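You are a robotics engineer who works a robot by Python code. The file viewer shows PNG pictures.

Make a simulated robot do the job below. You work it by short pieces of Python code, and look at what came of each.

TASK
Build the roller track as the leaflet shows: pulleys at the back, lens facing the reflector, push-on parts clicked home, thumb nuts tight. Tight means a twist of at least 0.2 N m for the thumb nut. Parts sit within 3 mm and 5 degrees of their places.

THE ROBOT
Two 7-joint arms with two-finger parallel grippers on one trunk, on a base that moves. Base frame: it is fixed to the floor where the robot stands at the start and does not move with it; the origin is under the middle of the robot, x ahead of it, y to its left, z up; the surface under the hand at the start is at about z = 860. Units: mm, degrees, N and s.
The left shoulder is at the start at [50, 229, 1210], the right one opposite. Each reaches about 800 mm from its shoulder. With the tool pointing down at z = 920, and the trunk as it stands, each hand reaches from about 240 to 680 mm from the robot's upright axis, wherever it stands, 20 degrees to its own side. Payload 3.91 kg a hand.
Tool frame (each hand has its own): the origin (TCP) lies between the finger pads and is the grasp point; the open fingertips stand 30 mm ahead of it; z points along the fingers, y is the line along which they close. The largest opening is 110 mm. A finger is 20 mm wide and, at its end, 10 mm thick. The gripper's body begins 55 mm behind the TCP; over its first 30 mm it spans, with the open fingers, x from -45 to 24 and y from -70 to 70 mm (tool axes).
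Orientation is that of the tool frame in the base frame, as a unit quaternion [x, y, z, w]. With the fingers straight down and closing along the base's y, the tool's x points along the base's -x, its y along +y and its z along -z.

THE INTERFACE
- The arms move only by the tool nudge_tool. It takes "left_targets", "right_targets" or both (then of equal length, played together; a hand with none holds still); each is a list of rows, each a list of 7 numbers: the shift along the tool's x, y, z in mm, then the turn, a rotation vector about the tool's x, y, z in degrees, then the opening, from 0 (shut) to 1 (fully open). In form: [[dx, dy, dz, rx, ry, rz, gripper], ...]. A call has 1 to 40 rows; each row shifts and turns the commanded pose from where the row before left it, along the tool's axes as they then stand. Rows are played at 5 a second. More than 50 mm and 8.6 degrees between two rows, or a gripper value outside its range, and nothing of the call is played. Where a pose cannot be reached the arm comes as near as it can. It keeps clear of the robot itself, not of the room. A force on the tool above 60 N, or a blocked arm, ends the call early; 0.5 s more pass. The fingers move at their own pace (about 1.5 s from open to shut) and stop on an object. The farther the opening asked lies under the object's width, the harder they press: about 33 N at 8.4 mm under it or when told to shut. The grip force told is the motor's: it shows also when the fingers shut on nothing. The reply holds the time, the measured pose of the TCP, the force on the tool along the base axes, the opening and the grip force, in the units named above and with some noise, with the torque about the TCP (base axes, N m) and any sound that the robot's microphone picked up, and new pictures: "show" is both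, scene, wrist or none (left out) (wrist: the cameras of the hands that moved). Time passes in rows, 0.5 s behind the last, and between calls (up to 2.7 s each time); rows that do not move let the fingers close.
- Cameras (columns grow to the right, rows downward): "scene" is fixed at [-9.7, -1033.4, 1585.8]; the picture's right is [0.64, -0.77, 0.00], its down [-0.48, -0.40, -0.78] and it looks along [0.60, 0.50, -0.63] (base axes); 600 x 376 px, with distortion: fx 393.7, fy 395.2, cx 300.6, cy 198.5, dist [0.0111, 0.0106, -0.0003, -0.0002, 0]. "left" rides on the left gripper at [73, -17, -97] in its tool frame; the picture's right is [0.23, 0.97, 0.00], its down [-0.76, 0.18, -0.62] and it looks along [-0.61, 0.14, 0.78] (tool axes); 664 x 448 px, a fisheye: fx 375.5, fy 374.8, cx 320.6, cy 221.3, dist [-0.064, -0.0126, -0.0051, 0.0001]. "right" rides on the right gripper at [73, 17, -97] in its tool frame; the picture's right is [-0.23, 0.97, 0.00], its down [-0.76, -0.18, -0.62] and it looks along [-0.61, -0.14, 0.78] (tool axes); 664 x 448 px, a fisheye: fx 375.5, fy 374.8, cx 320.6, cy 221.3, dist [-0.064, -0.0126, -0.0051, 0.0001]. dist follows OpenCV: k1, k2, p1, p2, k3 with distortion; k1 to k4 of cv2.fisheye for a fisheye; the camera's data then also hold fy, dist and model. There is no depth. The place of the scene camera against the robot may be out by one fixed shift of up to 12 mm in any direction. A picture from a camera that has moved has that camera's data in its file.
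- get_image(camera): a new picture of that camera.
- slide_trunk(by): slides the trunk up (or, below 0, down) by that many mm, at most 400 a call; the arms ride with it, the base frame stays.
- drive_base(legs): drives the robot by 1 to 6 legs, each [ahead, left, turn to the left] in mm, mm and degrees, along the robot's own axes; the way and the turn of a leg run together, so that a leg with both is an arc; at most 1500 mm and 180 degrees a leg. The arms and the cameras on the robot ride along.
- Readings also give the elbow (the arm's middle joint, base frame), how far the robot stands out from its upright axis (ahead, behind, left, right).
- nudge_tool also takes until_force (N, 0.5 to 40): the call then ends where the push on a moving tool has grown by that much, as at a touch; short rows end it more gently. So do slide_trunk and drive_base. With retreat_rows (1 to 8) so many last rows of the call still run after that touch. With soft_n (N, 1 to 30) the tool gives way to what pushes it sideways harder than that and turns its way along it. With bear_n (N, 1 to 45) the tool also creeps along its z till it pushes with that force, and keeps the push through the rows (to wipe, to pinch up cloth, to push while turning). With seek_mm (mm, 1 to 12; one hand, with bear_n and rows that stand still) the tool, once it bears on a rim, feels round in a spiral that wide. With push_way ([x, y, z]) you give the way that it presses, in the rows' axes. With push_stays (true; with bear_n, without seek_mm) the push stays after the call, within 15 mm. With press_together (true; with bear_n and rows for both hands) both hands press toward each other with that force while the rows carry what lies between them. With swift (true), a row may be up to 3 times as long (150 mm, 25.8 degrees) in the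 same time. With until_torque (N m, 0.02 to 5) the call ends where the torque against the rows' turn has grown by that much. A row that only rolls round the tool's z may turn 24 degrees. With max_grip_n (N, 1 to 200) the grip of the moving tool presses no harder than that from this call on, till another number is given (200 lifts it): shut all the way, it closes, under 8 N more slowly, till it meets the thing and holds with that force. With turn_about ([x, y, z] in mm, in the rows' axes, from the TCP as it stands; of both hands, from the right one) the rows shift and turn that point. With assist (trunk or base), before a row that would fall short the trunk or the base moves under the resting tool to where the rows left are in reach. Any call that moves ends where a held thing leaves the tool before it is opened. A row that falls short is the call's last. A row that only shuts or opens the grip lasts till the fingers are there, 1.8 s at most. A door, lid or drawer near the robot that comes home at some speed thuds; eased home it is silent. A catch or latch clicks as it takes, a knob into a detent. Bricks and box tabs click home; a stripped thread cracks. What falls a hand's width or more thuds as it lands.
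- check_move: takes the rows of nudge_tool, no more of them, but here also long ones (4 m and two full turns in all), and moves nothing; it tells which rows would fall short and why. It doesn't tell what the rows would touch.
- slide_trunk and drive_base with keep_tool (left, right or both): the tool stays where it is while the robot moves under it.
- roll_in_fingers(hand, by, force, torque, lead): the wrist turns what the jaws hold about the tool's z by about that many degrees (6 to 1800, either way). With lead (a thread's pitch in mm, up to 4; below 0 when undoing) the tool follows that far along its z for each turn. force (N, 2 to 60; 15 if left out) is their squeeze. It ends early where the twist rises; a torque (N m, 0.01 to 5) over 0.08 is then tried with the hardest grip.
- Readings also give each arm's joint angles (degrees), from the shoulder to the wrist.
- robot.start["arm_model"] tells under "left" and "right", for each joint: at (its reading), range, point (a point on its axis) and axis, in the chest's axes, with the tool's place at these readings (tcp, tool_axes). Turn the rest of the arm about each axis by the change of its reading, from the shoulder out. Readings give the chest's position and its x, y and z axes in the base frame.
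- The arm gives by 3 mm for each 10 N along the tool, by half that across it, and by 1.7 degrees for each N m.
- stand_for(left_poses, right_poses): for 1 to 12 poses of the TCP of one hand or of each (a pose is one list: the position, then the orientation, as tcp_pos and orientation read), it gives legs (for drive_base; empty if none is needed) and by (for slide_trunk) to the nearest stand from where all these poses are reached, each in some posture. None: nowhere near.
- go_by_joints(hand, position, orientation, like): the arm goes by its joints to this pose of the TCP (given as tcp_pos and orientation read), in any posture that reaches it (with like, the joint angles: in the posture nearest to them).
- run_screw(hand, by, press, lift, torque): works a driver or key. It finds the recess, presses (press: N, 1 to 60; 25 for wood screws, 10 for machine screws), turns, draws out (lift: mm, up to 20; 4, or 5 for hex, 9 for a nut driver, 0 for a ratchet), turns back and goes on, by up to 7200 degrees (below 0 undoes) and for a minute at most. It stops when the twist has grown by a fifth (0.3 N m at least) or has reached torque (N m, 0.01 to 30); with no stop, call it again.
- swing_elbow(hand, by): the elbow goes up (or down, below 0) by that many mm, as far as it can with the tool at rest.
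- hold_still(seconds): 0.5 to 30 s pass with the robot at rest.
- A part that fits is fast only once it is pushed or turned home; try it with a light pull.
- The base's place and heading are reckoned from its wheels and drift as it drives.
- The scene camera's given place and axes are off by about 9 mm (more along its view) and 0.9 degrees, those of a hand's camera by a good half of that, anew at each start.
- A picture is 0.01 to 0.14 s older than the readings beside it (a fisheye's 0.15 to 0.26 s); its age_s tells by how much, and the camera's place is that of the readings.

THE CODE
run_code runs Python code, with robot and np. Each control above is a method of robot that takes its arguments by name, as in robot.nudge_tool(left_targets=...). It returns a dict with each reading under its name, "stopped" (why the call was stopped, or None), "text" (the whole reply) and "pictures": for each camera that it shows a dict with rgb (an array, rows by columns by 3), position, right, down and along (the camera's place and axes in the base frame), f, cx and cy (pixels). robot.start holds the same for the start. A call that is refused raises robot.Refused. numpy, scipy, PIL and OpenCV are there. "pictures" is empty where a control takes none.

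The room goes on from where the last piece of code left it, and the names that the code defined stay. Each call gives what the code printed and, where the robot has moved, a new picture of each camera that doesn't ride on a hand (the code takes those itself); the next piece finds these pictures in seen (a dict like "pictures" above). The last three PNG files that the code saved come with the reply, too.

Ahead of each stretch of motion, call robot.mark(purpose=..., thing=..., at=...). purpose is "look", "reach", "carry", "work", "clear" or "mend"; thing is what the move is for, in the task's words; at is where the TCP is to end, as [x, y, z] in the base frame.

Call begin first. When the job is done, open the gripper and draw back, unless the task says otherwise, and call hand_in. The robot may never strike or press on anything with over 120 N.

Request:
begin()

```text
The code runs in /workdir/runs/start0.
time: 0.0
left_tcp_pos: [417.2, -15.2, 1179.1]
left_orientation: [-0.001, 1.0, 0.0, 0.001]
left_wrist_force: [0.0, -0.6, 0.4]
left_torque: [0.0, 0.01, 0.01]
left_grip_width: 109.9
left_grip_force: 0.1
left_joint angles: [115.5, 11.4, -92.5, 87.5, -65.2, 93.6, -103.6]
left_elbow: [326.7, 268.4, 1343.3]
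right_tcp_pos: [303.9, -327.6, 1213.1]
right_orientation: [-0.001, 1.0, 0.0, 0.0]
right_wrist_force: [0.1, 0.5, 0.7]
right_torque: [-0.01, 0.01, -0.04]
right_grip_width: 110.0
right_grip_force: 0.0
right_joint angles: [1.5, 116.4, 25.6, 121.3, -53.4, 96.9, -140.7]
right_elbow: [61.5, -506.1, 1355.4]
trunk travel left (down, up): [-430.0, 73.0]
robot x, y, heading: [2.1, 1.9, -0.0]
stands out: [462.0, 295.0, 326.0, 577.0]
chest position: [-0.3, -0.5, 1209.6]
chest axes: [[1.0, 0.0, 0.0], [0.0, 1.0, 0.0], [0.0, 0.0, 1.0]]
at 0 s; pictures: scene
```

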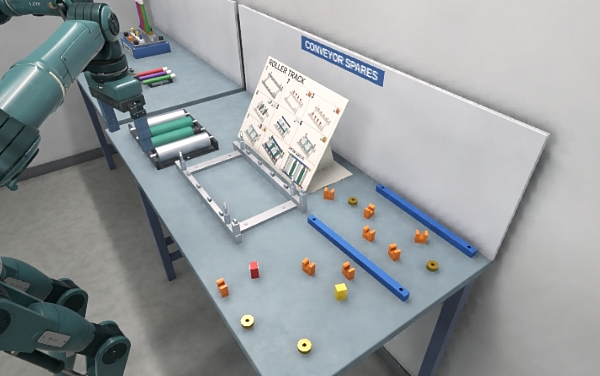

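```python
from PIL import Image
import cv2
print(robot.start.keys())
print(robot.start['text'] if 'text' in robot.start else '')
print(robot.start['arm_model'])
def save(p,name,s=2,crop=None):
    im=Image.fromarray(p['rgb'] if isinstance(p,dict) else p)
    if crop: im=im.crop(crop)
    im=im.resize((int(im.width*s),int(im.height*s)),Image.LANCZOS); im.save(name)
P={}
for c in ['scene','left','right']:
    r=robot.get_image(camera=c)
    P[c]=r['pictures'][c]
    print({k:v for k,v in P[c].items() if k!='rgb'})
    save(P[c],c+'.png',2.5 if c=='scene' else 2)
```

```text
dict_keys(['stopped', 'text', 'time', 'left_tcp_pos', 'left_orientation', 'left_wrist_force', 'left_torque', 'left_grip_width', 'left_grip_force', 'left_joint angles', 'left_elbow', 'right_tcp_pos', 'right_orientation', 'right_wrist_force', 'right_torque', 'right_grip_width', 'right_grip_force', 'right_joint angles', 'right_elbow', 'trunk travel left (down, up)', 'robot x, y, heading', 'stands out', 'chest position', 'chest axes', 'pictures', 'arm_model'])
time: 0.0
left_tcp_pos: [417.2, -15.2, 1179.1]
left_orientation: [-0.001, 1.0, 0.0, 0.001]
left_wrist_force: [0.0, -0.6, 0.4]
left_torque: [0.0, 0.01, 0.01]
left_grip_width: 109.9
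left_grip_force: 0.1
left_joint angles: [115.5, 11.4, -92.5, 87.5, -65.2, 93.6, -103.6]
left_elbow: [326.7, 268.4, 1343.3]
right_tcp_pos: [303.9, -327.6, 1213.1]
right_orientation: [-0.001, 1.0, 0.0, 0.0]
right_wrist_force: [0.1, 0.5, 0.7]
right_torque: [-0.01, 0.01, -0.04]
right_grip_width: 110.0
right_grip_force: 0.0
right_joint angles: [1.5, 116.4, 25.6, 121.3, -53.4, 96.9, -140.7]
right_elbow: [61.5, -506.1, 1355.4]
trunk travel left (down, up): [-430.0, 73.0]
robot x, y, heading: [2.1, 1.9, -0.0]
stands out: [462.0, 295.0, 326.0, 577.0]
chest position: [-0.3, -0.5, 1209.6]
chest axes: [[1.0, 0.0, 0.0], [0.0, 1.0, 0.0], [0.0, 0.0, 1.0]]
{'left': {'at': [115.5, 11.42, -92.53, 87.52, -65.17, 93.6, -103.56], 'range': [[-66.0, 170.0], [-23.0, 147.0], [-147.0, 147.0], [2.0, 144.0], [-164.0, 164.0], [-115.0, 115.0], [-172.0, 172.0]], 'point': [[50.0, 164.6, 0.0], [50.0, 229.0, 0.0], [132.3, 247.4, 39.2], [328.2, 270.8, 131.7], [368.3, 182.5, 146.2], [416.4, -15.3, 159.2], [416.5, -15.4, 104.2]], 'axis': [[0.0, -1.0, 0.0], [-0.4305, 0.0, 0.9026], [-0.8847, -0.198, -0.4219], [0.4222, 0.0433, -0.9055], [-0.2356, 0.9698, -0.0635], [0.9717, 0.2362, 0.0005], [-0.0006, 0.0006, 1.0]], 'slides': [False, False, False, False, False, False, False], 'tcp': [416.5, -15.4, -30.8], 'tool_axes': [[-1.0, -0.0017, -0.0006], [-0.0017, 1.0, -0.0006], [0.0006, -0.0006, -1.0]]}, 'right': {'at': [1.5, 116.37, 25.55, 121.27, -53.37, 96.87, -140.66], 'range': [[-66.0, 170.0], [-23.0, 147.0], [-147.0, 147.0], [2.0, 144.0], [-164.0, 164.0], [-115.0, 115.0], [-172.0, 172.0]], 'point': [[50.0, -164.6, 0.0], [50.0, -229.0, 0.0], [48.9, -312.3, 41.3], [64.2, -502.9, 145.8], [147.0, -455.9, 169.2], [303.8, -327.6, 193.7], [303.8, -327.6, 138.7]], 'axis': [[0.0, -1.0, 0.0], [-0.9997, 0.0, -0.0262], [-0.0116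, -0.896, 0.444], [-0.4524, 0.4007, 0.7967], [0.7683, 0.6288, 0.12], [-0.6333, 0.7739, 0.0], [0.0003, 0.0002, -1.0]], 'slides': [False, False, False, False, False, False, False], 'tcp': [303.8, -327.6, 3.7], 'tool_axes': [[-1.0, 0.0007, -0.0003], [0.0007, 1.0, 0.0002], [0.0003, 0.0002, -1.0]]}}
{'position': array([   -9.7, -1033.4,  1585.8]), 'right': array([ 0.6406, -0.7679,  0.    ]), 'down': array([-0.4818, -0.402 , -0.7786]), 'along': array([ 0.5979,  0.4988, -0.6275]), 'f': 393.7, 'cx': 300.6, 'cy': 198.5, 'fy': 395.2, 'dist': array([ 0.0111,  0.0106, -0.0003, -0.0002,  0.    ]), 'model': 'radial', 'age_s': 0.021}
{'position': array([ 344. ,  -32.2, 1274.9]), 'right': array([-0.2279,  0.9737, -0.0012]), 'down': array([0.7606, 0.1787, 0.6242]), 'along': array([ 0.608 ,  0.1413, -0.7812]), 'f': 375.5, 'cx': 320.6, 'cy': 221.3, 'fy': 374.8, 'dist': array([-0.064 , -0.0126, -0.0051,  0.0001]), 'model': 'fisheye', 'age_s': 0.239}
{'position': array([ 231.6, -311. , 1311.2]), 'right': array([0.2293, 0.9734, 0.0012]), 'down': array([ 0.762 , -0.1803,  0.6219]), 'along': array([ 0.6056, -0.1417, -0.7831]), 'f': 375.5, 'cx': 320.6, 'cy': 221.3, 'fy': 374.8, 'dist': array([-0.064 , -0.0126, -0.0051,  0.0001]), 'model': 'fisheye', 'age_s': 0.22}
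at 0 s; pictures: scene.png, left.png, right.png
```

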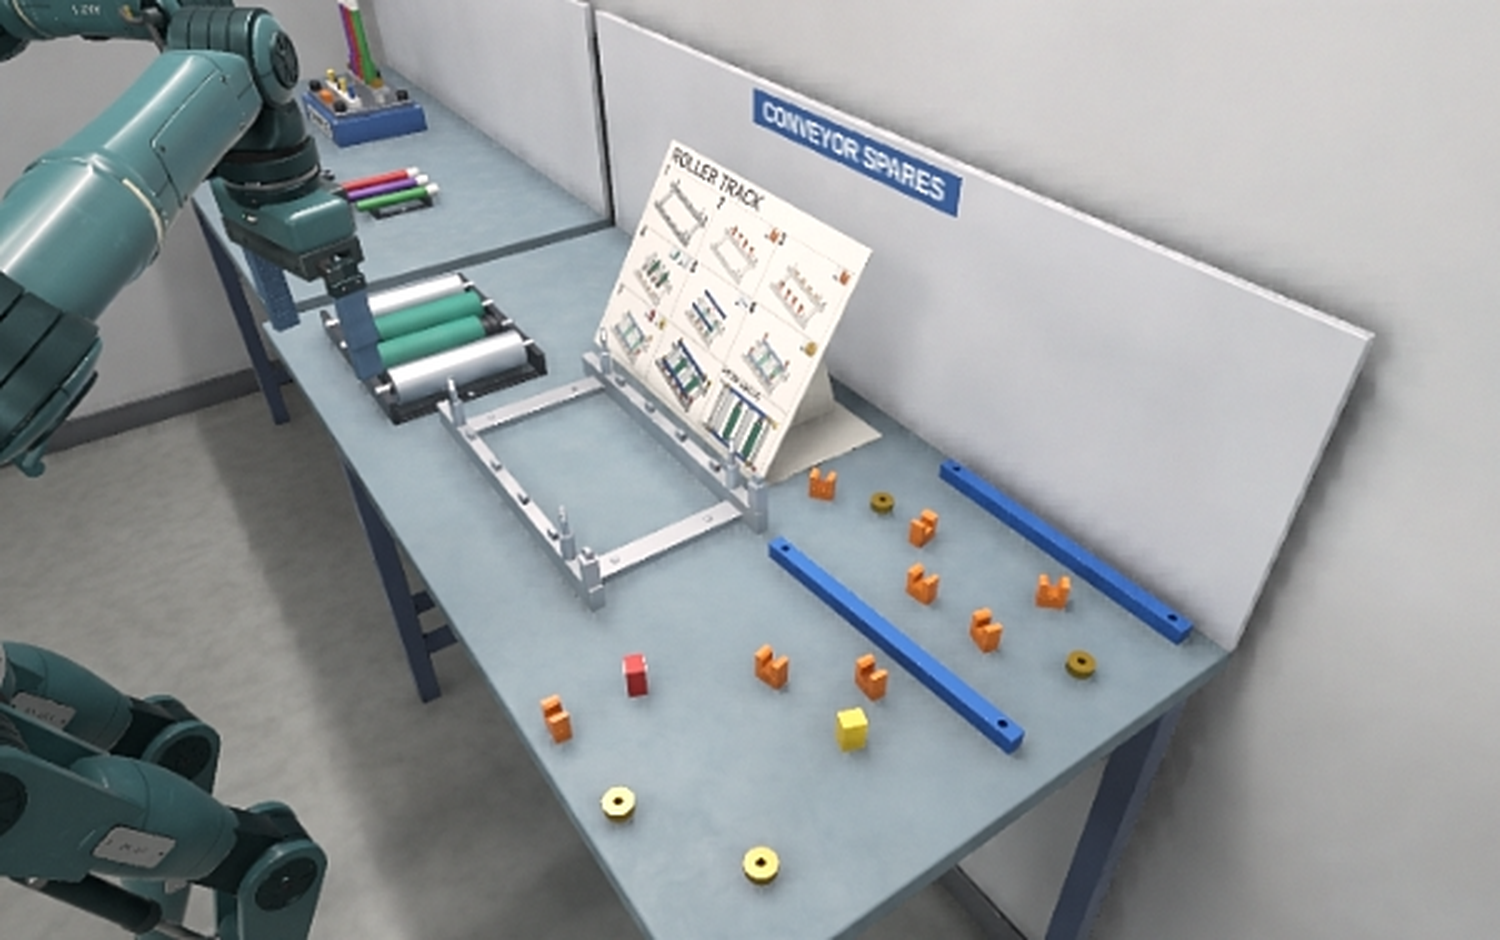

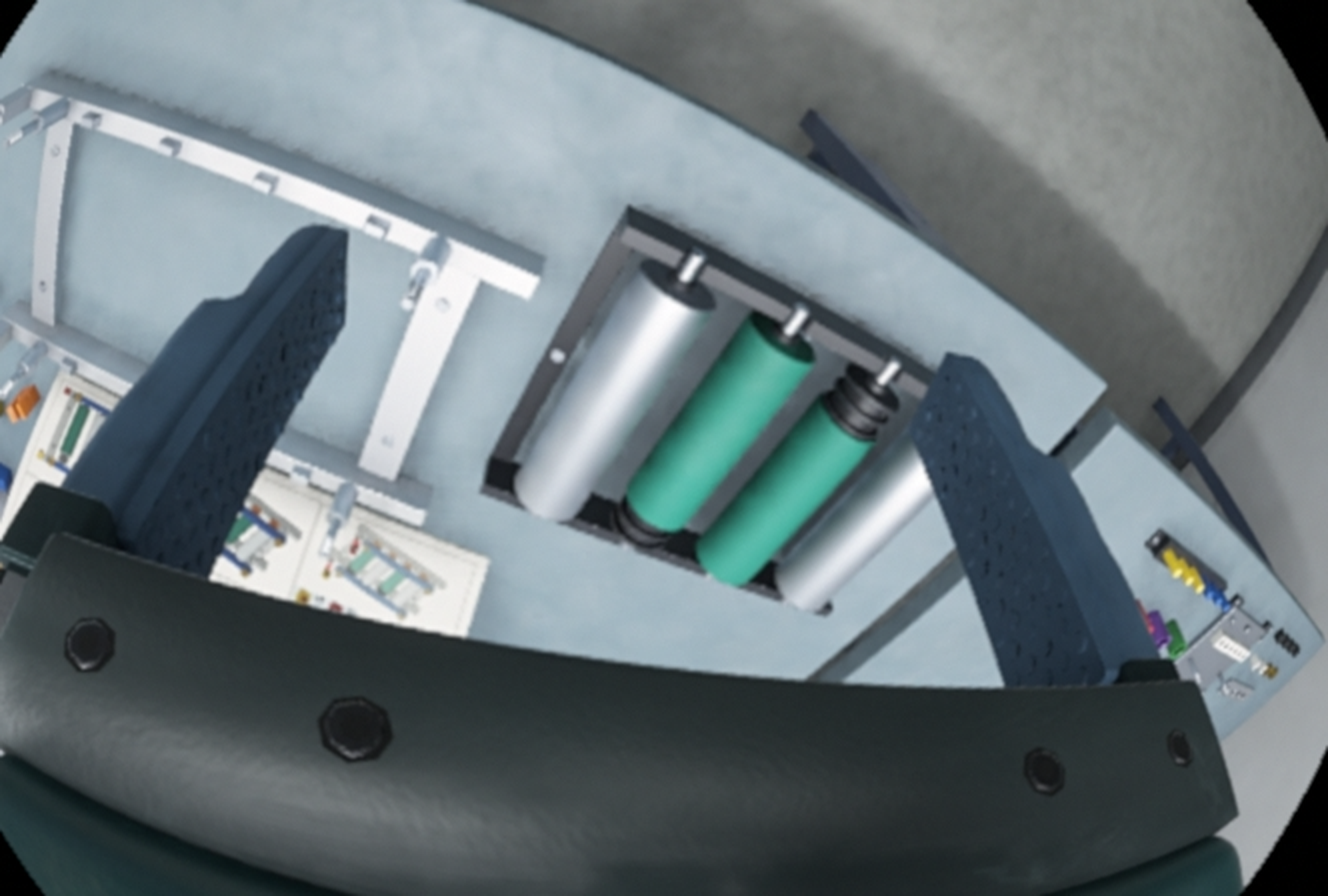

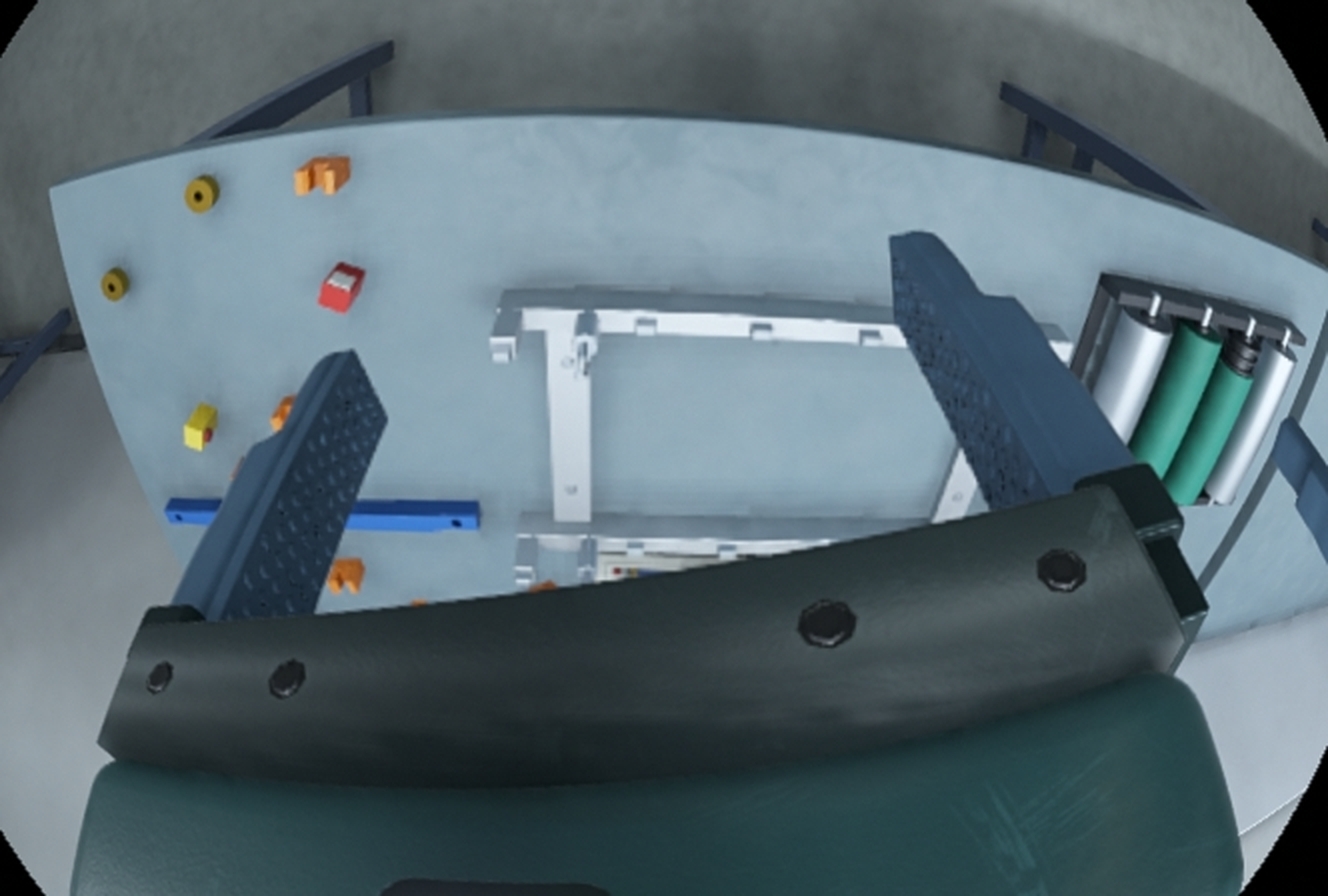

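```python
from scipy.spatial.transform import Rotation as Rot
def Kof(p): return np.array([[p['f'],0,p['cx']],[0,p['fy'],p['cy']],[0,0,1.]])
def Rof(p):
    M=np.array([p['right'],p['down'],p['along']],float); u,s,vt=np.linalg.svd(M); return u@vt
def ray(p,uv):
    uv=np.array(uv,float).reshape(-1,1,2)
    if p['model']=='fisheye':
        m=(uv.reshape(-1,2)-[p['cx'],p['cy']])/[p['f'],p['fy']]
        td=np.linalg.norm(m,axis=1); th=td.copy(); k=p['dist']
        for i in range(30):
            f=th*(1+k[0]*th**2+k[1]*th**4+k[2]*th**6+k[3]*th**8)-td
            df=1+3*k[0]*th**2+5*k[1]*th**4+7*k[2]*th**6+9*k[3]*th**8
            th-=f/df
        d=np.c_[m/np.maximum(td,1e-9)[:,None]*np.sin(th)[:,None],np.cos(th)]
    else:
        m=cv2.undistortPoints(uv,Kof(p),np.array(p['dist'])).reshape(-1,2)
        d=np.c_[m,np.ones(len(m))]; d/=np.linalg.norm(d,axis=1)[:,None]
    return d@Rof(p)
def proj(p,X):
    X=np.array(X,float).reshape(-1,3); c=(X-p['position'])@Rof(p).T
    if p['model']=='fisheye':
        r=np.linalg.norm(c[:,:2],axis=1); th=np.arctan2(r,c[:,2]); k=p['dist']
        td=th*(1+k[0]*th**2+k[1]*th**4+k[2]*th**6+k[3]*th**8)
        m=c[:,:2]/np.maximum(r,1e-9)[:,None]*td[:,None]
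        return m*[p['f'],p['fy']]+[p['cx'],p['cy']]
    x=c[:,0]/c[:,2]; y=c[:,1]/c[:,2]; r2=x*x+y*y; k=p['dist']
    g=1+k[0]*r2+k[1]*r2**2+k[4]*r2**3
    xd=x*g+2*k[2]*x*y+k[3]*(r2+2*x*x); yd=y*g+k[2]*(r2+2*y*y)+2*k[3]*x*y
    return np.c_[xd*p['f']+p['cx'],yd*p['fy']+p['cy']]
def onz(p,uv,z):
    d=ray(p,uv); t=(z-p['position'][2])/d[:,2]; return p['position']+d*t[:,None]
def tri(obs):
    A=np.zeros((3,3));b=np.zeros(3);L=[]
    for p,uv in obs:
        d=ray(p,uv)[0];M=np.eye(3)-np.outer(d,d);A+=M;b+=M@p['position'];L.append((M,p['position']))
    X=np.linalg.solve(A,b); return X,[round(float(np.linalg.norm(M@(X-o))),1) for M,o in L]
def avg(cam,n=6):
    ps=[robot.get_image(camera=cam)['pictures'][cam] for i in range(n)]
    p=dict(ps[-1]); p['rgb']=np.clip(np.mean([q['rgb'].astype(float) for q in ps],0)+.5,0,255).astype(np.uint8)
    for k in ['position','right','down','along']: p[k]=np.mean([q[k] for q in ps],0)
    p['_sd']=np.std([q['position'] for q in ps],0)
    return p
np.set_printoptions(precision=2,suppress=True,linewidth=150)
import time
t=time.time()
S0=avg('scene',12); L0=avg('left',8); R0=avg('right',8)
print(time.time()-t, L0['_sd'],R0['_sd'],L0['position'],R0['position'])
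save(S0,'a.png',8,(230,50,360,200))
save(S0,'b.png',5,(200,170,500,370))
save(S0,'c.png',6,(120,100,320,250))
print(robot.get_image(camera='scene')['text'])
```

```text
13.525580167770386 [0. 0. 0.] [0. 0. 0.] [ 344.   -32.2 1274.9] [ 231.6 -311.  1311.2]
taken
at 0 s; pictures: a.png, b.png, c.png
```

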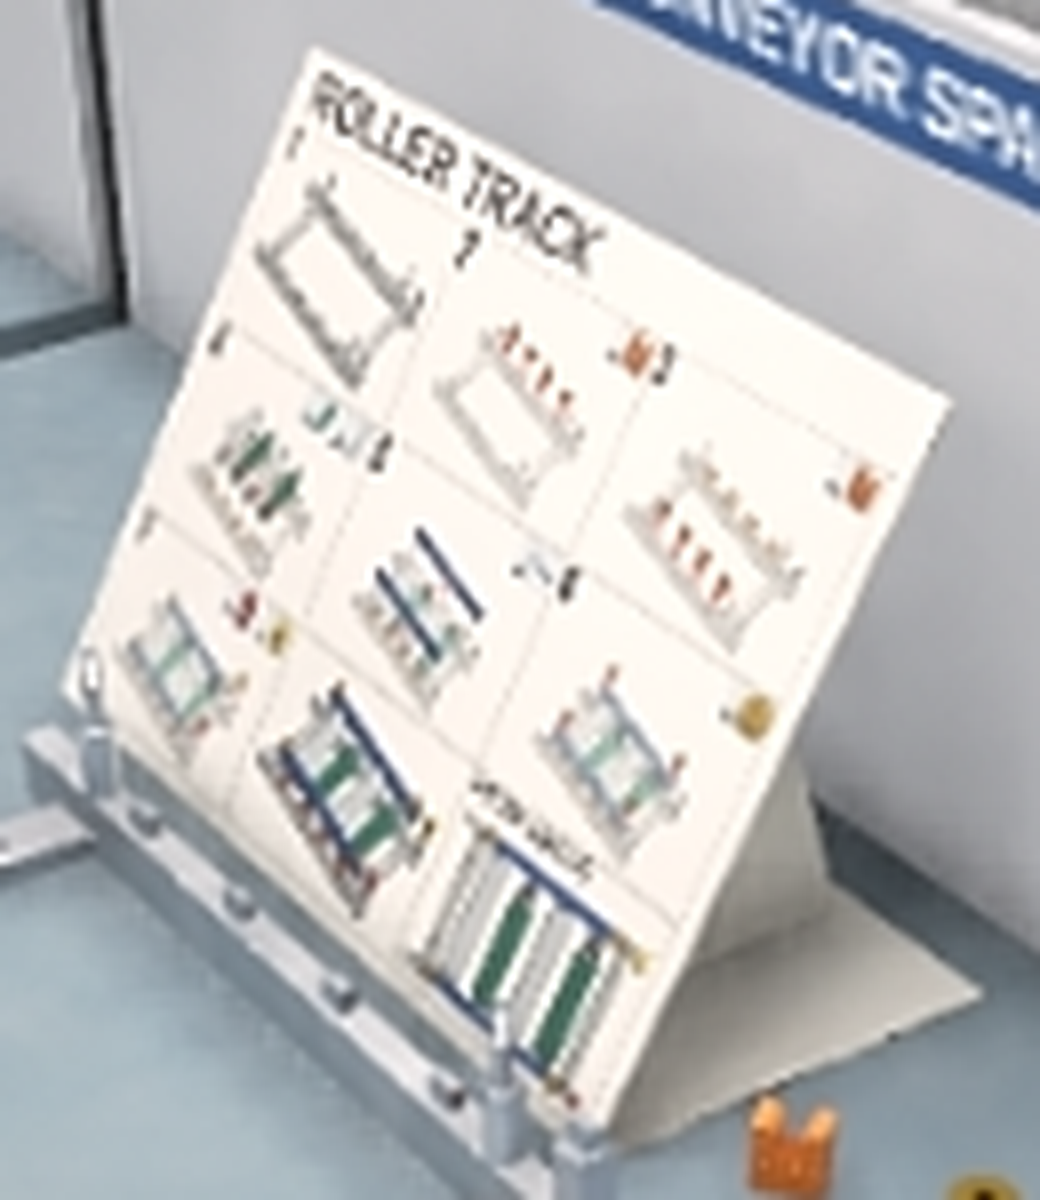

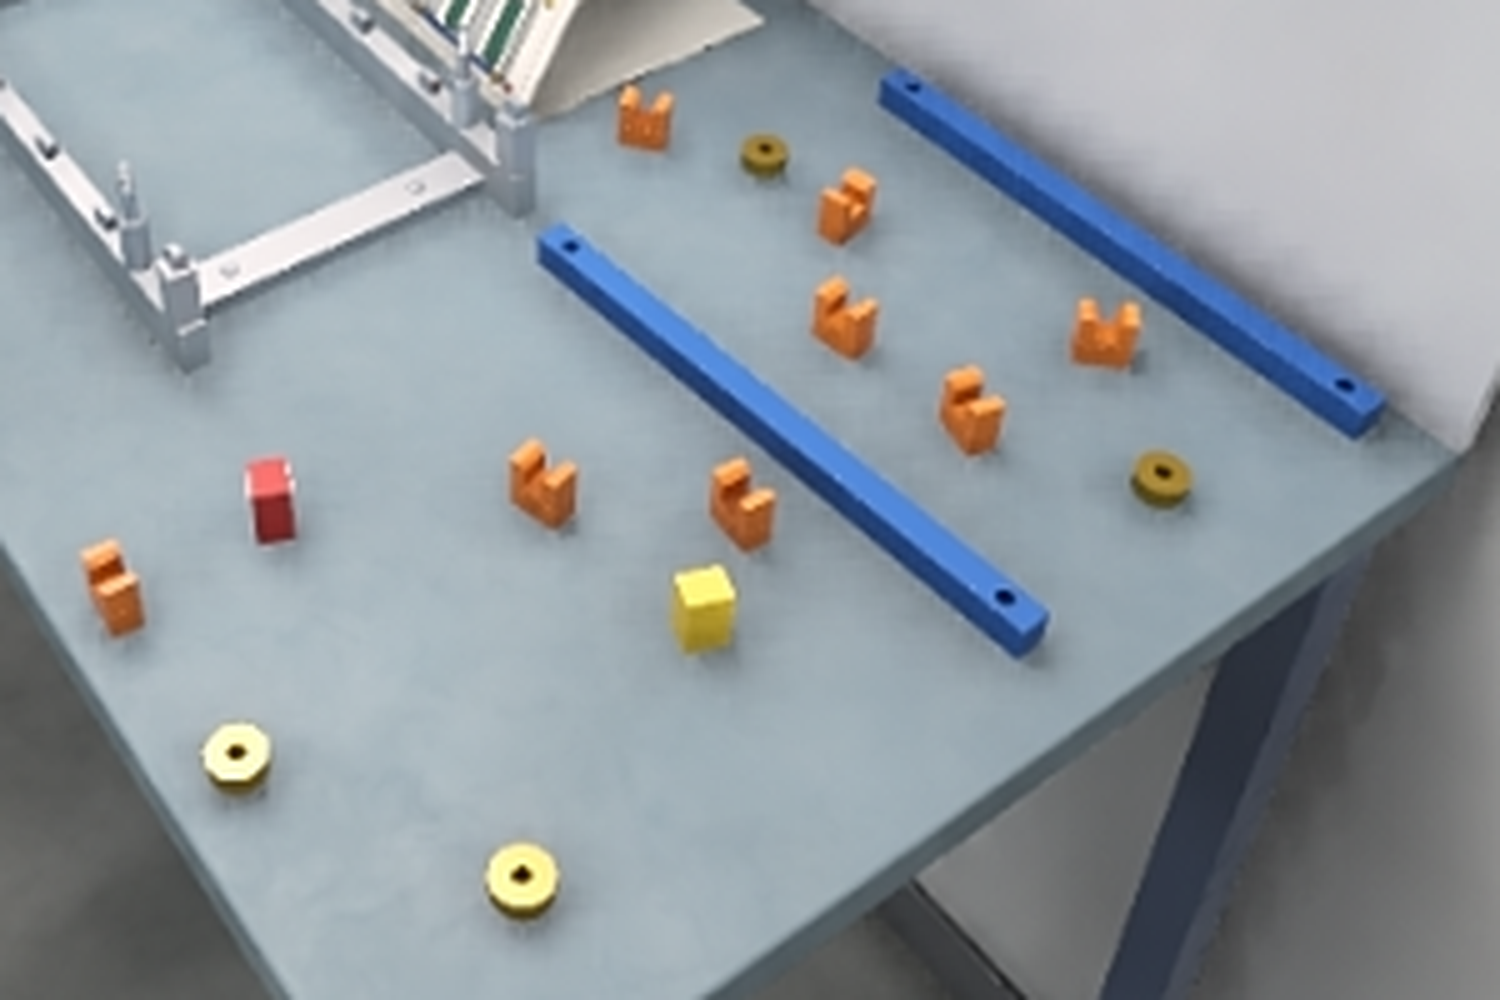

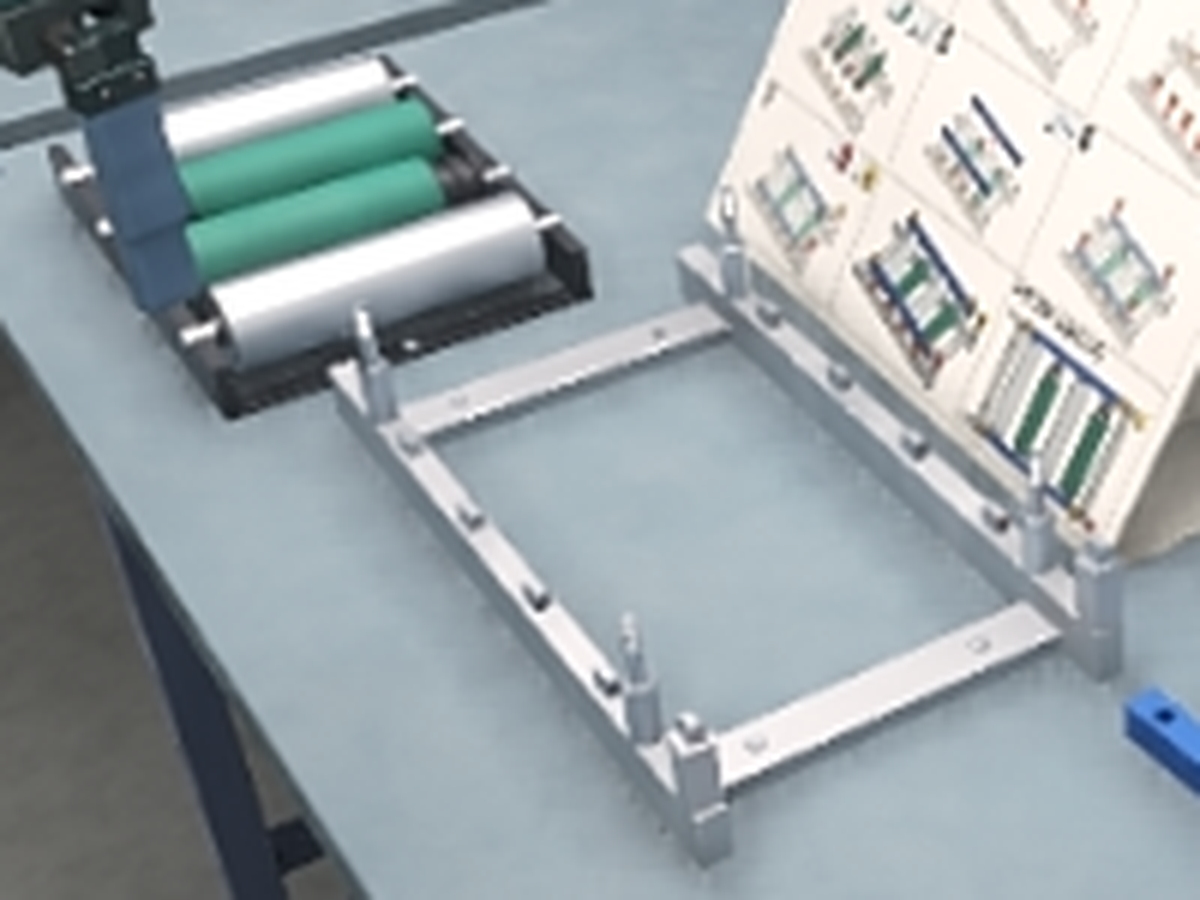

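```python
from PIL import ImageDraw
def ortho(p,z,xr,yr,s=1.5,grid=50,name=None,marks=None,gain=None):
    # top view: up=+x, left=+y
    H=int((xr[1]-xr[0])*s);W=int((yr[1]-yr[0])*s)
    xs=xr[1]-(np.arange(H)+.5)/s; ys=yr[1]-(np.arange(W)+.5)/s
    X,Y=np.meshgrid(xs,ys,indexing='ij')
    uv=proj(p,np.c_[X.ravel(),Y.ravel(),np.full(X.size,z)]).astype(np.float32).reshape(H,W,2)
    im=cv2.remap(p['rgb'],uv[...,0],uv[...,1],cv2.INTER_CUBIC)
    if gain: im=np.clip((im.astype(float)-gain[0])*255/(gain[1]-gain[0]),0,255).astype(np.uint8)
    I=Image.fromarray(im);d=ImageDraw.Draw(I,'RGBA')
    if grid:
        for x in np.arange(np.ceil(xr[0]/grid)*grid,xr[1],grid):
            v=(xr[1]-x)*s; d.line([(0,v),(W,v)],fill=(255,0,0,60)); d.text((2,v),'%g'%x,fill=(255,0,0,255))
        for y in np.arange(np.ceil(yr[0]/grid)*grid,yr[1],grid):
            u=(yr[1]-y)*s; d.line([(u,0),(u,H)],fill=(255,0,0,60)); d.text((u+2,2),'%g'%y,fill=(255,0,0,255))
    if marks is not None:
        for m in marks:
            u=(yr[1]-m[1])*s;v=(xr[1]-m[0])*s; d.line([(u-4,v),(u+4,v)],fill=(0,255,0,255)); d.line([(u,v-4),(u,v+4)],fill=(0,255,0,255))
    if name: I.save(name)
    return I
ortho(S0,860,(200,950),(-850,350),1.2,name='a.png')
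ortho(R0,860,(200,950),(-850,350),1.2,name='b.png')
ortho(L0,860,(200,950),(-850,350),1.2,name='c.png');
```

```text
at 0 s; pictures: a.png, b.png, c.png
```

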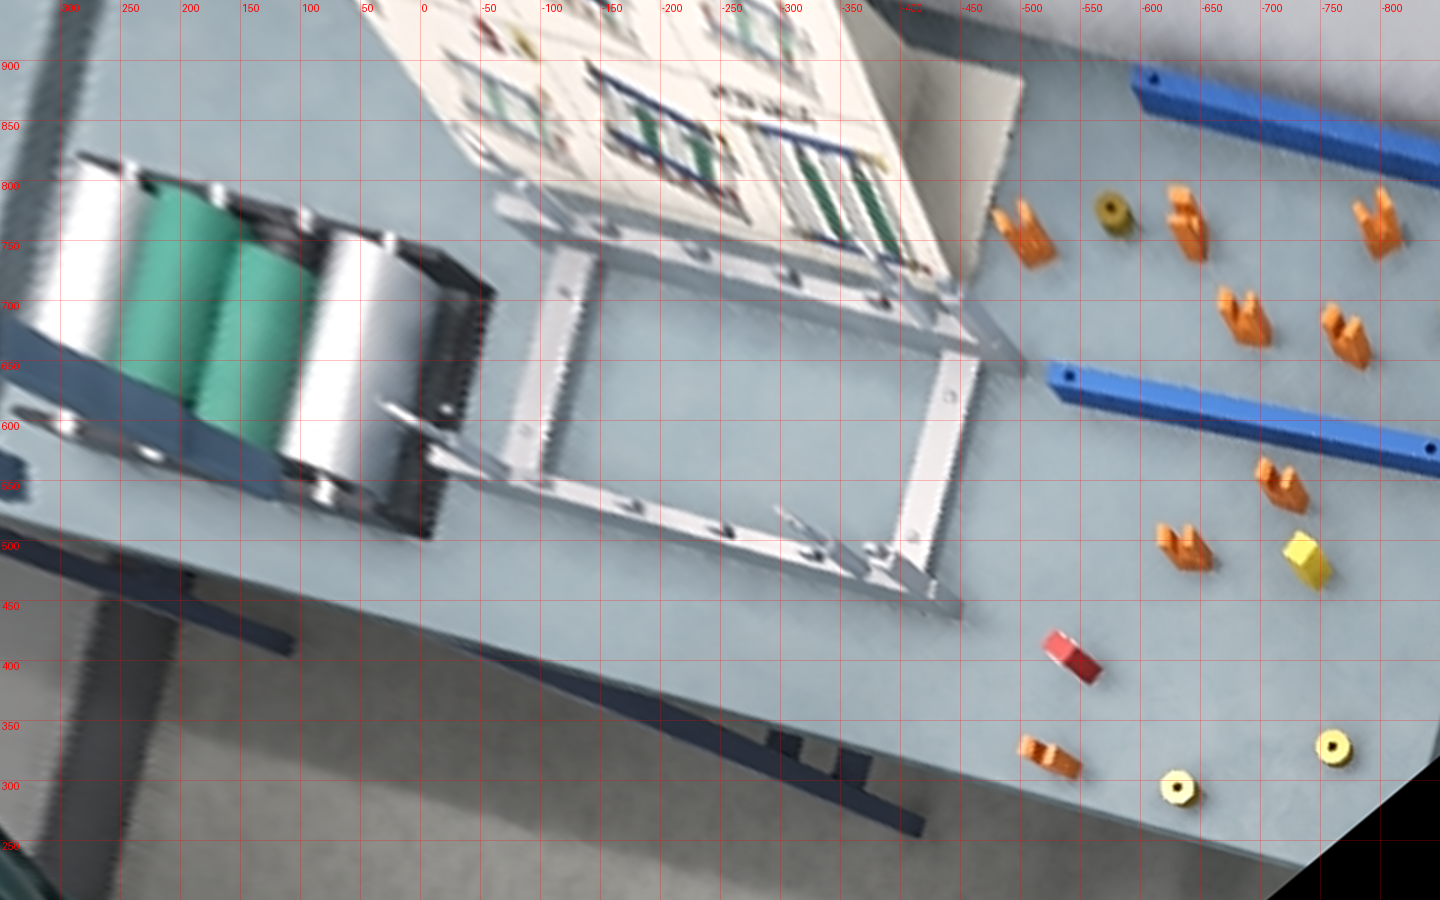

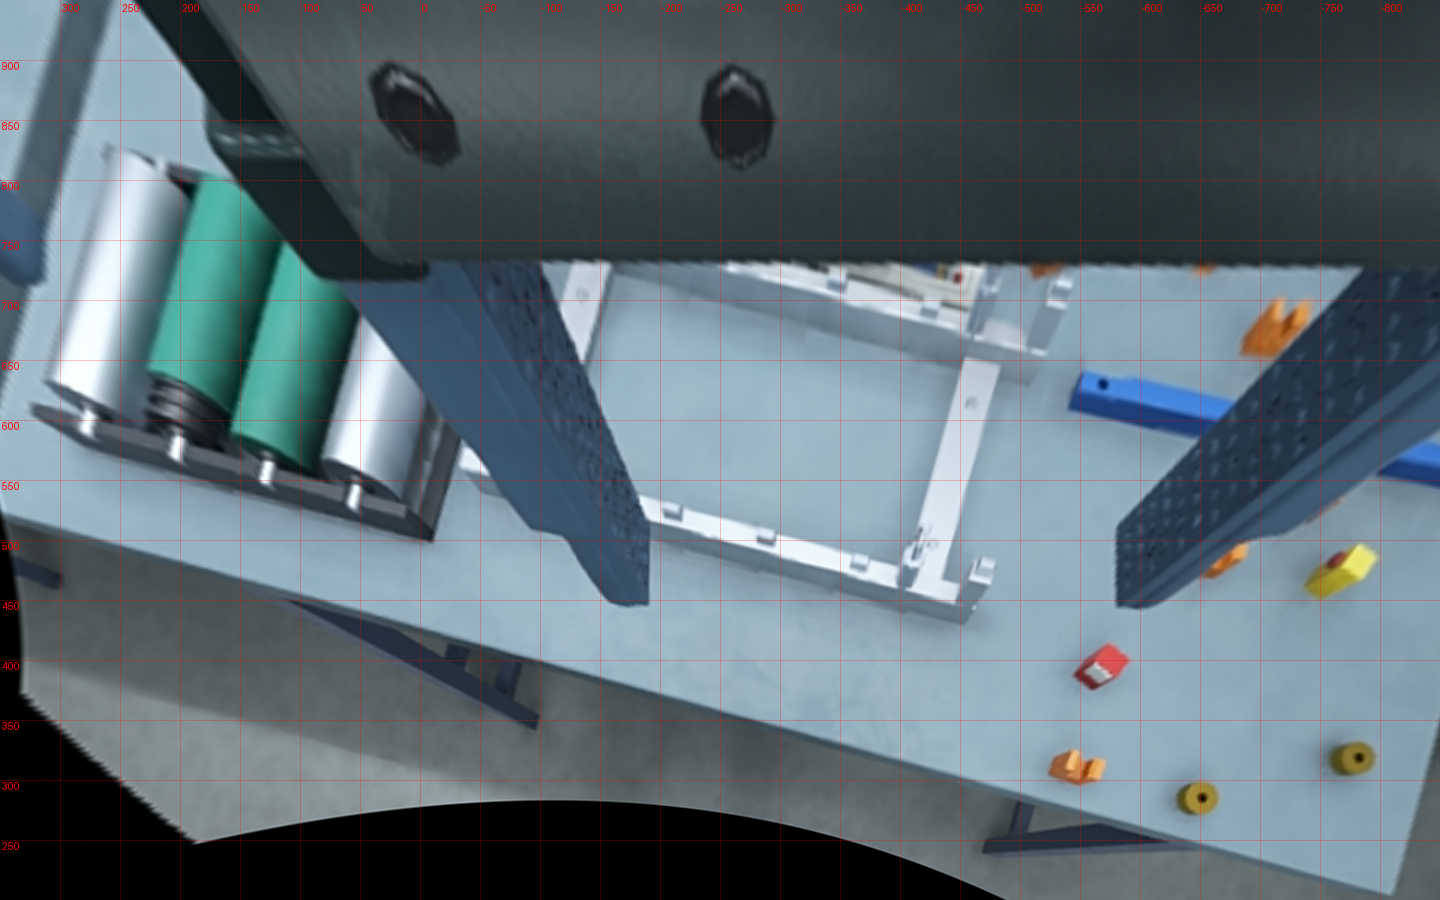

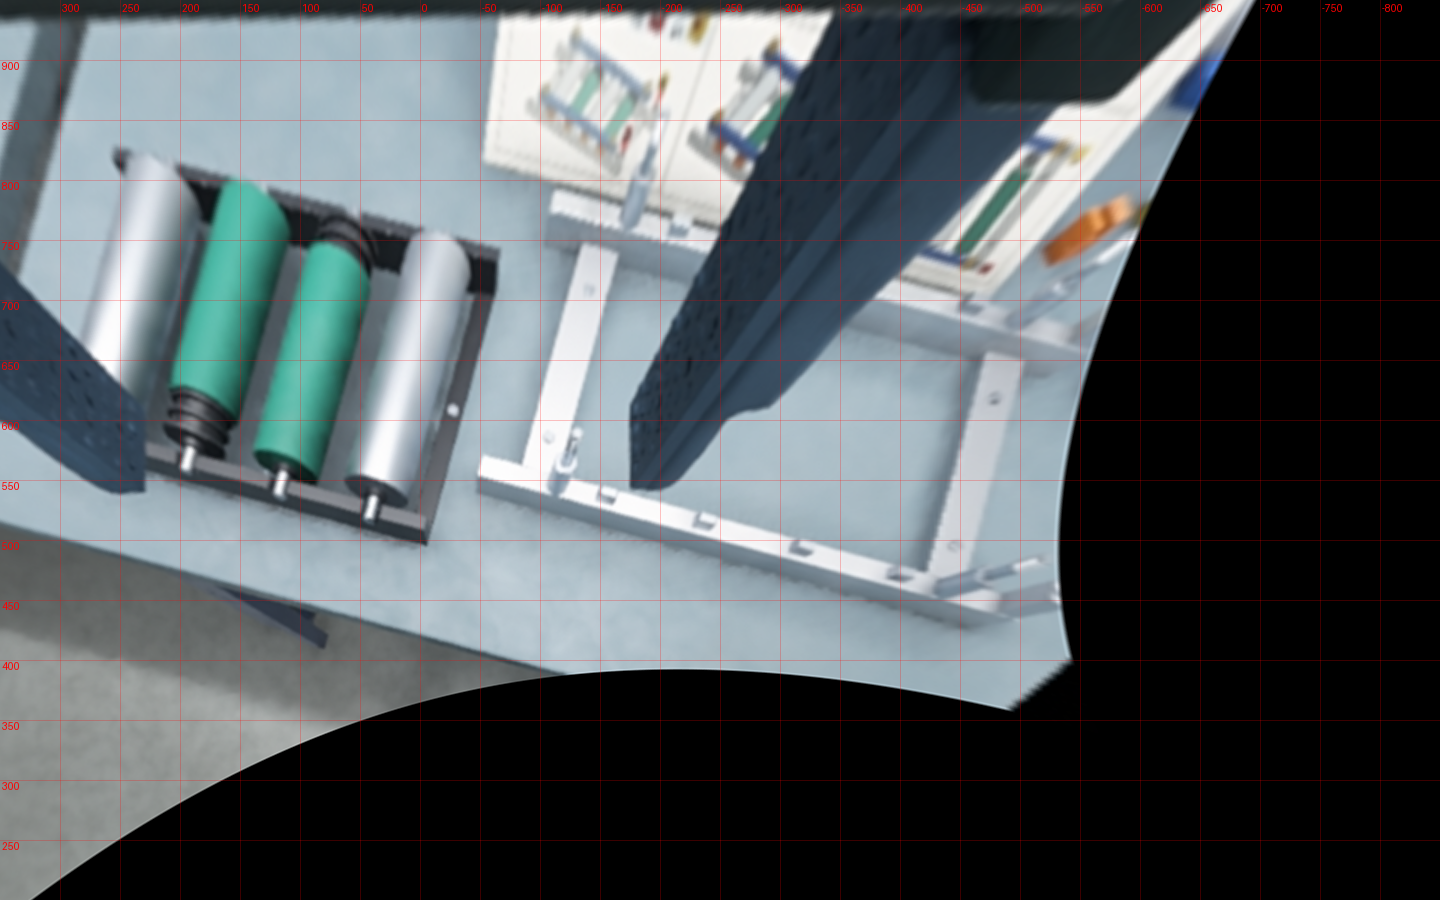

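```python
A0=np.radians(-14.7)
U=np.array([np.cos(A0),np.sin(A0),0]);V=np.array([-np.sin(A0),np.cos(A0),0]);Z=np.array([0,0,1.])
def W(u,v,z): return U*u+V*v+Z*z
def B(X): X=np.array(X,float); return np.stack([X@U,X@V,X@Z],-1)
DOWN=Rot.from_quat([0,1,0,0])
def ori(yaw,lean=0):
    # yaw: heading (deg, base) of tool -x; lean: fingers tilt toward heading (about the closing axis)
    return Rot.from_euler('z',yaw,degrees=True)*Rot.from_euler('y',-lean,degrees=True)*DOWN
def pose(p,R): return [float(a) for a in p]+[float(a) for a in R.as_quat()]
print(ori(0,30).as_matrix())
for nm,ps in [('farblock',[pose(W(921,-595,900),ori(-45))]),('farbar',[pose(W(987,-540,895),ori(-14.7))]),('peg',[pose(W(759,-5,930),ori(-14.7))]),
              ('both',[pose(W(921,-595,900),ori(-45)),pose(W(759,-5,930),ori(-14.7))]),('mid',[pose(W(839,-322,900),ori(-45))]),('far',[pose(W(900,-100,900),ori(-14.7))]),('far',[pose(W(950,-100,900),ori(-14.7))]),('far',[pose(W(1000,-100,900),ori(-14.7))])]:
    try:
        r=robot.stand_for(right_poses=ps); print(nm,r)
    except Exception as e: print(nm,e)
save(S0,'a.png',5,(0,220,200,376))
print(B(onz(S0,[[494,260],[262,376],[106,130],[110,345]],860)))
for uv in [[130,345],[110,322],[87,298],[0,256],[30,310]]:
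    d=ray(S0,uv)[0]
    print(uv,[(S0['position']+d*(y-S0['position'][1])/d[1]) for y in (-150,-50,50,150)])
```

```text
[[-0.87  0.    0.5 ]
 [ 0.    1.    0.  ]
 [-0.5   0.   -0.87]]
farblock {'stopped': None, 'text': 'legs: [[75.0, -450.0, 0.0], [0.0, 0.0, 30.0]]\nby: -100.0', 'legs': [[75.0, -450.0, 0.0], [0.0, 0.0, 30.0]], 'by': -100.0, 'pictures': {}}
farbar {'stopped': None, 'text': 'legs: [[225.0, -1125.0, 0.0], [0.0, 0.0, 90.0]]\nby: 0.0', 'legs': [[225.0, -1125.0, 0.0], [0.0, 0.0, 90.0]], 'by': 0.0, 'pictures': {}}
peg {'stopped': None, 'text': 'legs: [[225.0, 0.0, 0.0]]\nby: 0.0', 'legs': [[225.0, 0.0, 0.0]], 'by': 0.0, 'pictures': {}}
both {'stopped': None, 'text': 'legs: [[75.0, -375.0, 0.0], [0.0, 0.0, 60.0]]\nby: -100.0', 'legs': [[75.0, -375.0, 0.0], [0.0, 0.0, 60.0]], 'by': -100.0, 'pictures': {}}
mid {'stopped': None, 'text': 'legs: [[150.0, -150.0, 0.0], [0.0, 0.0, 30.0]]\nby: 0.0', 'legs': [[150.0, -150.0, 0.0], [0.0, 0.0, 30.0]], 'by': 0.0, 'pictures': {}}
far {'stopped': None, 'text': 'legs: [[150.0, -150.0, 0.0], [0.0, 0.0, 60.0]]\nby: -100.0', 'legs': [[150.0, -150.0, 0.0], [0.0, 0.0, 60.0]], 'by': -100.0, 'pictures': {}}
far {'stopped': None, 'text': 'legs: [[150.0, -225.0, 0.0], [0.0, 0.0, 60.0]]\nby: -100.0', 'legs': [[150.0, -225.0, 0.0], [0.0, 0.0, 60.0]], 'by': -100.0, 'pictures': {}}
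far {'stopped': None, 'text': 'legs: [[150.0, -225.0, 0.0], [0.0, 0.0, 60.0]]\nby: -100.0', 'legs': [[150.0, -225.0, 0.0], [0.0, 0.0, 60.0]], 'by': -100.0, 'pictures': {}}
[[1023.03 -739.39  860.  ]
 [ 408.23 -658.68  860.  ]
 [ 420.13  481.37  860.  ]
 [ 193.65 -426.73  860.  ]]
[130, 345] [array([ 176.66, -150.  ,  400.  ]), array([197.76, -50.  , 265.77]), array([218.85,  50.  , 131.54]), array([239.95, 150.  ,  -2.69])]
[110, 322] [array([ 155.88, -150.  ,  552.61]), array([174.62, -50.  , 435.65]), array([193.36,  50.  , 318.7 ]), array([212.11, 150.  , 201.74])]
[87, 298] [array([ 133.29, -150.  ,  691.34]), array([149.47, -50.  , 590.09]), array([165.66,  50.  , 488.84]), array([181.85, 150.  , 387.59])]
[0, 256] [array([  28.77, -150.  ,  945.71]), array([ 33.13, -50.  , 873.25]), array([ 37.48,  50.  , 800.79]), array([ 41.84, 150.  , 728.34])]
[30, 310] [array([  16.44, -150.  ,  764.5 ]), array([ 19.4 , -50.  , 671.52]), array([ 22.36,  50.  , 578.55]), array([ 25.32, 150.  , 485.58])]
at 0 s; pictures: scene, a.png
```

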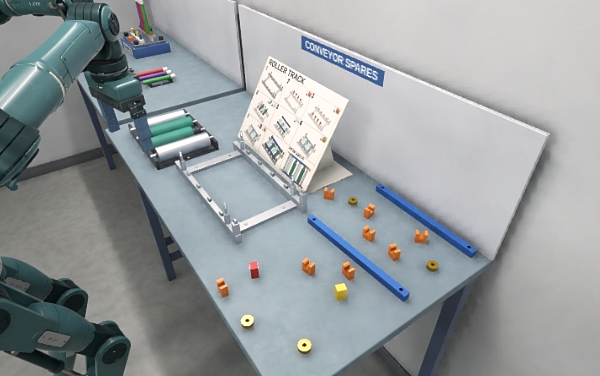

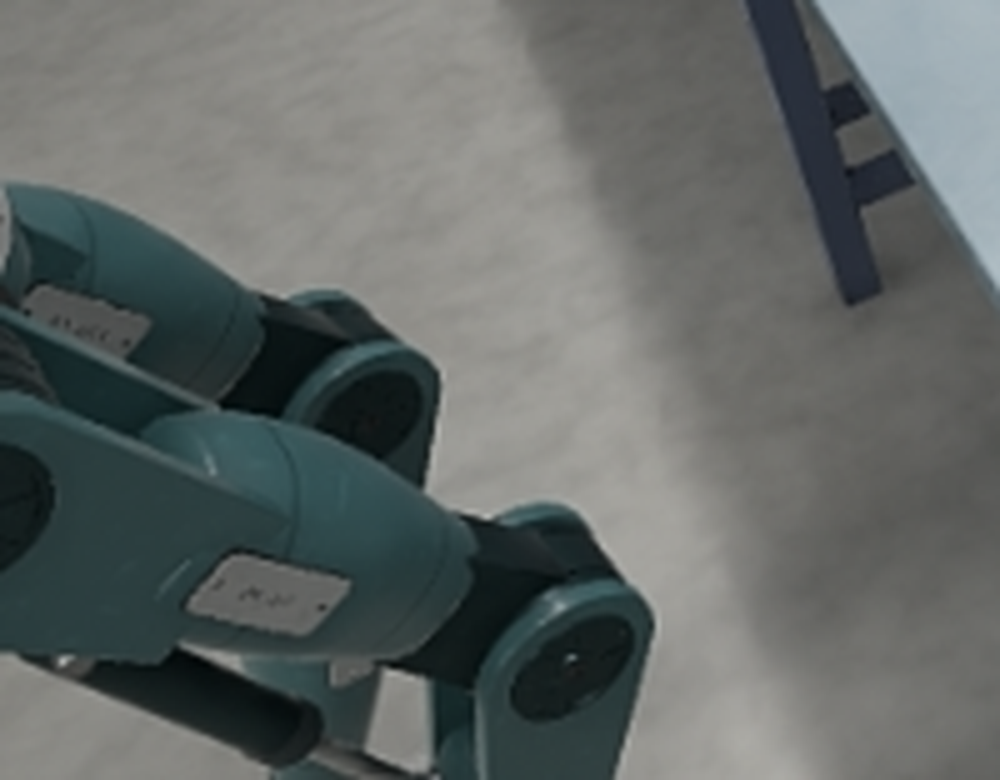

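```python
from scipy.optimize import least_squares
AM=robot.start['arm_model']
def rv2m(a,t):
    K=np.array([[0,-a[2],a[1]],[a[2],0,-a[0]],[-a[1],a[0],0]]);return np.eye(3)+np.sin(t)*K+(1-np.cos(t))*K@K
_AM={h:{k:np.array(v,float) for k,v in AM[h].items()} for h in AM}
for h in _AM: _AM[h]['axis']/=np.linalg.norm(_AM[h]['axis'],axis=1)[:,None]
def fk(h,q):
    m=_AM[h];R=np.eye(3);t=np.zeros(3);pts=[];axs=[]
    for i in range(7):
        p=m['point'][i];a=m['axis'][i]
        pts.append(R@p+t);axs.append(R@a)
        Ri=rv2m(a,np.radians(q[i]-m['at'][i]))
        t=R@(p-Ri@p)+t;R=R@Ri
    return R@m['tcp']+t,R@m['tool_axes'].T,np.array(pts),np.array(axs)
def ik(h,p,Rm,q0,it=80,mid=0.15):
    m=_AM[h];q=np.array(q0,float);lo=m['range'][:,0];hi=m['range'][:,1]
    for i in range(it):
        x,R,pts,axs=fk(h,q)
        e=np.r_[(p-x)/300,Rot.from_matrix(Rm@R.T).as_rotvec()]
        J=np.r_[np.cross(axs,x-pts).T/300,axs.T]
        Ji=J.T@np.linalg.inv(J@J.T+1e-3*np.eye(6))
        g=np.exp(-(q-lo)/15)-np.exp(-(hi-q)/15)
        dq=Ji@e+(np.eye(7)-Ji@J)@g*(mid*3 if i<it-10 else 0)
        n=np.abs(dq).max()
        if n>.3: dq*=.3/n
        q=np.clip(q+np.degrees(dq),lo,hi)
    x,R,pts,axs=fk(h,q)
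    err=np.linalg.norm(p-x)+3*np.degrees(Rot.from_matrix(Rm@R.T).magnitude())
    return q,err,np.min(np.minimum(q-lo,hi-q)),pts
x,R,pts,axs=fk('right',[0,0,0,0,0,0,0]);print(x,R,pts,axs,sep='\n')
# leaflet corners
c_bl=onz(L0,[[487/2,558/2]],860);print('hm',B(c_bl))
print(B(onz(S0,[[230+65/8,50+690/8],[230+605/8,50+1130/8],[230+980/8,50+993/8]],860)))
for uv in [[230+312/8,50+45/8],[230+950/8,50+403/8]]:
    print([B(onz(S0,[uv],z))[0] for z in (1080,1100,1120,1140,1160)])
print('legs',B(onz(R0,[[390/2,45/2],[1003/2,90/2]],0)))
```

```text
[  49.88 -228.98 -800.02]
[[-1. -0. -0.]
 [-0.  1.  0.]
 [ 0.  0. -1.]]
[[  50.   -164.6     0.  ]
 [  50.   -229.      0.  ]
 [  49.98 -229.02  -92.98]
 [  69.96 -228.98 -309.97]
 [  49.92 -229.   -405.94]
 [  49.9  -228.97 -610.02]
 [  49.92 -228.97 -665.02]]
[[ 0. -1.  0.]
 [-1.  0. -0.]
 [ 0.  0. -1.]
 [-0. -1.  0.]
 [-0.  0. -1.]
 [-0. -1. -0.]
 [-0.  0. -1.]]
hm [[803.05 154.9  860.  ]]
[[ 798.9   157.35  860.  ]
 [ 807.75 -249.09  860.  ]
 [ 981.23 -264.04  860.  ]]
[array([1008.61,  260.37, 1080.  ]), array([ 978.73,  210.45, 1100.  ]), array([ 948.85,  160.53, 1120.  ]), array([ 918.96,  110.62, 1140.  ]), array([ 889.08,   60.7 , 1160.  ])]
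[array([ 999.9 , -198.53, 1080.  ]), array([ 970.36, -230.31, 1100.  ]), array([ 940.82, -262.08, 1120.  ]), array([ 911.29, -293.85, 1140.  ]), array([ 881.75, -325.62, 1160.  ])]
legs [[ 450.31 -683.68    0.  ]
 [ 472.5   449.81    0.  ]]
at 0 s; pictures: none, as the robot has not moved
```

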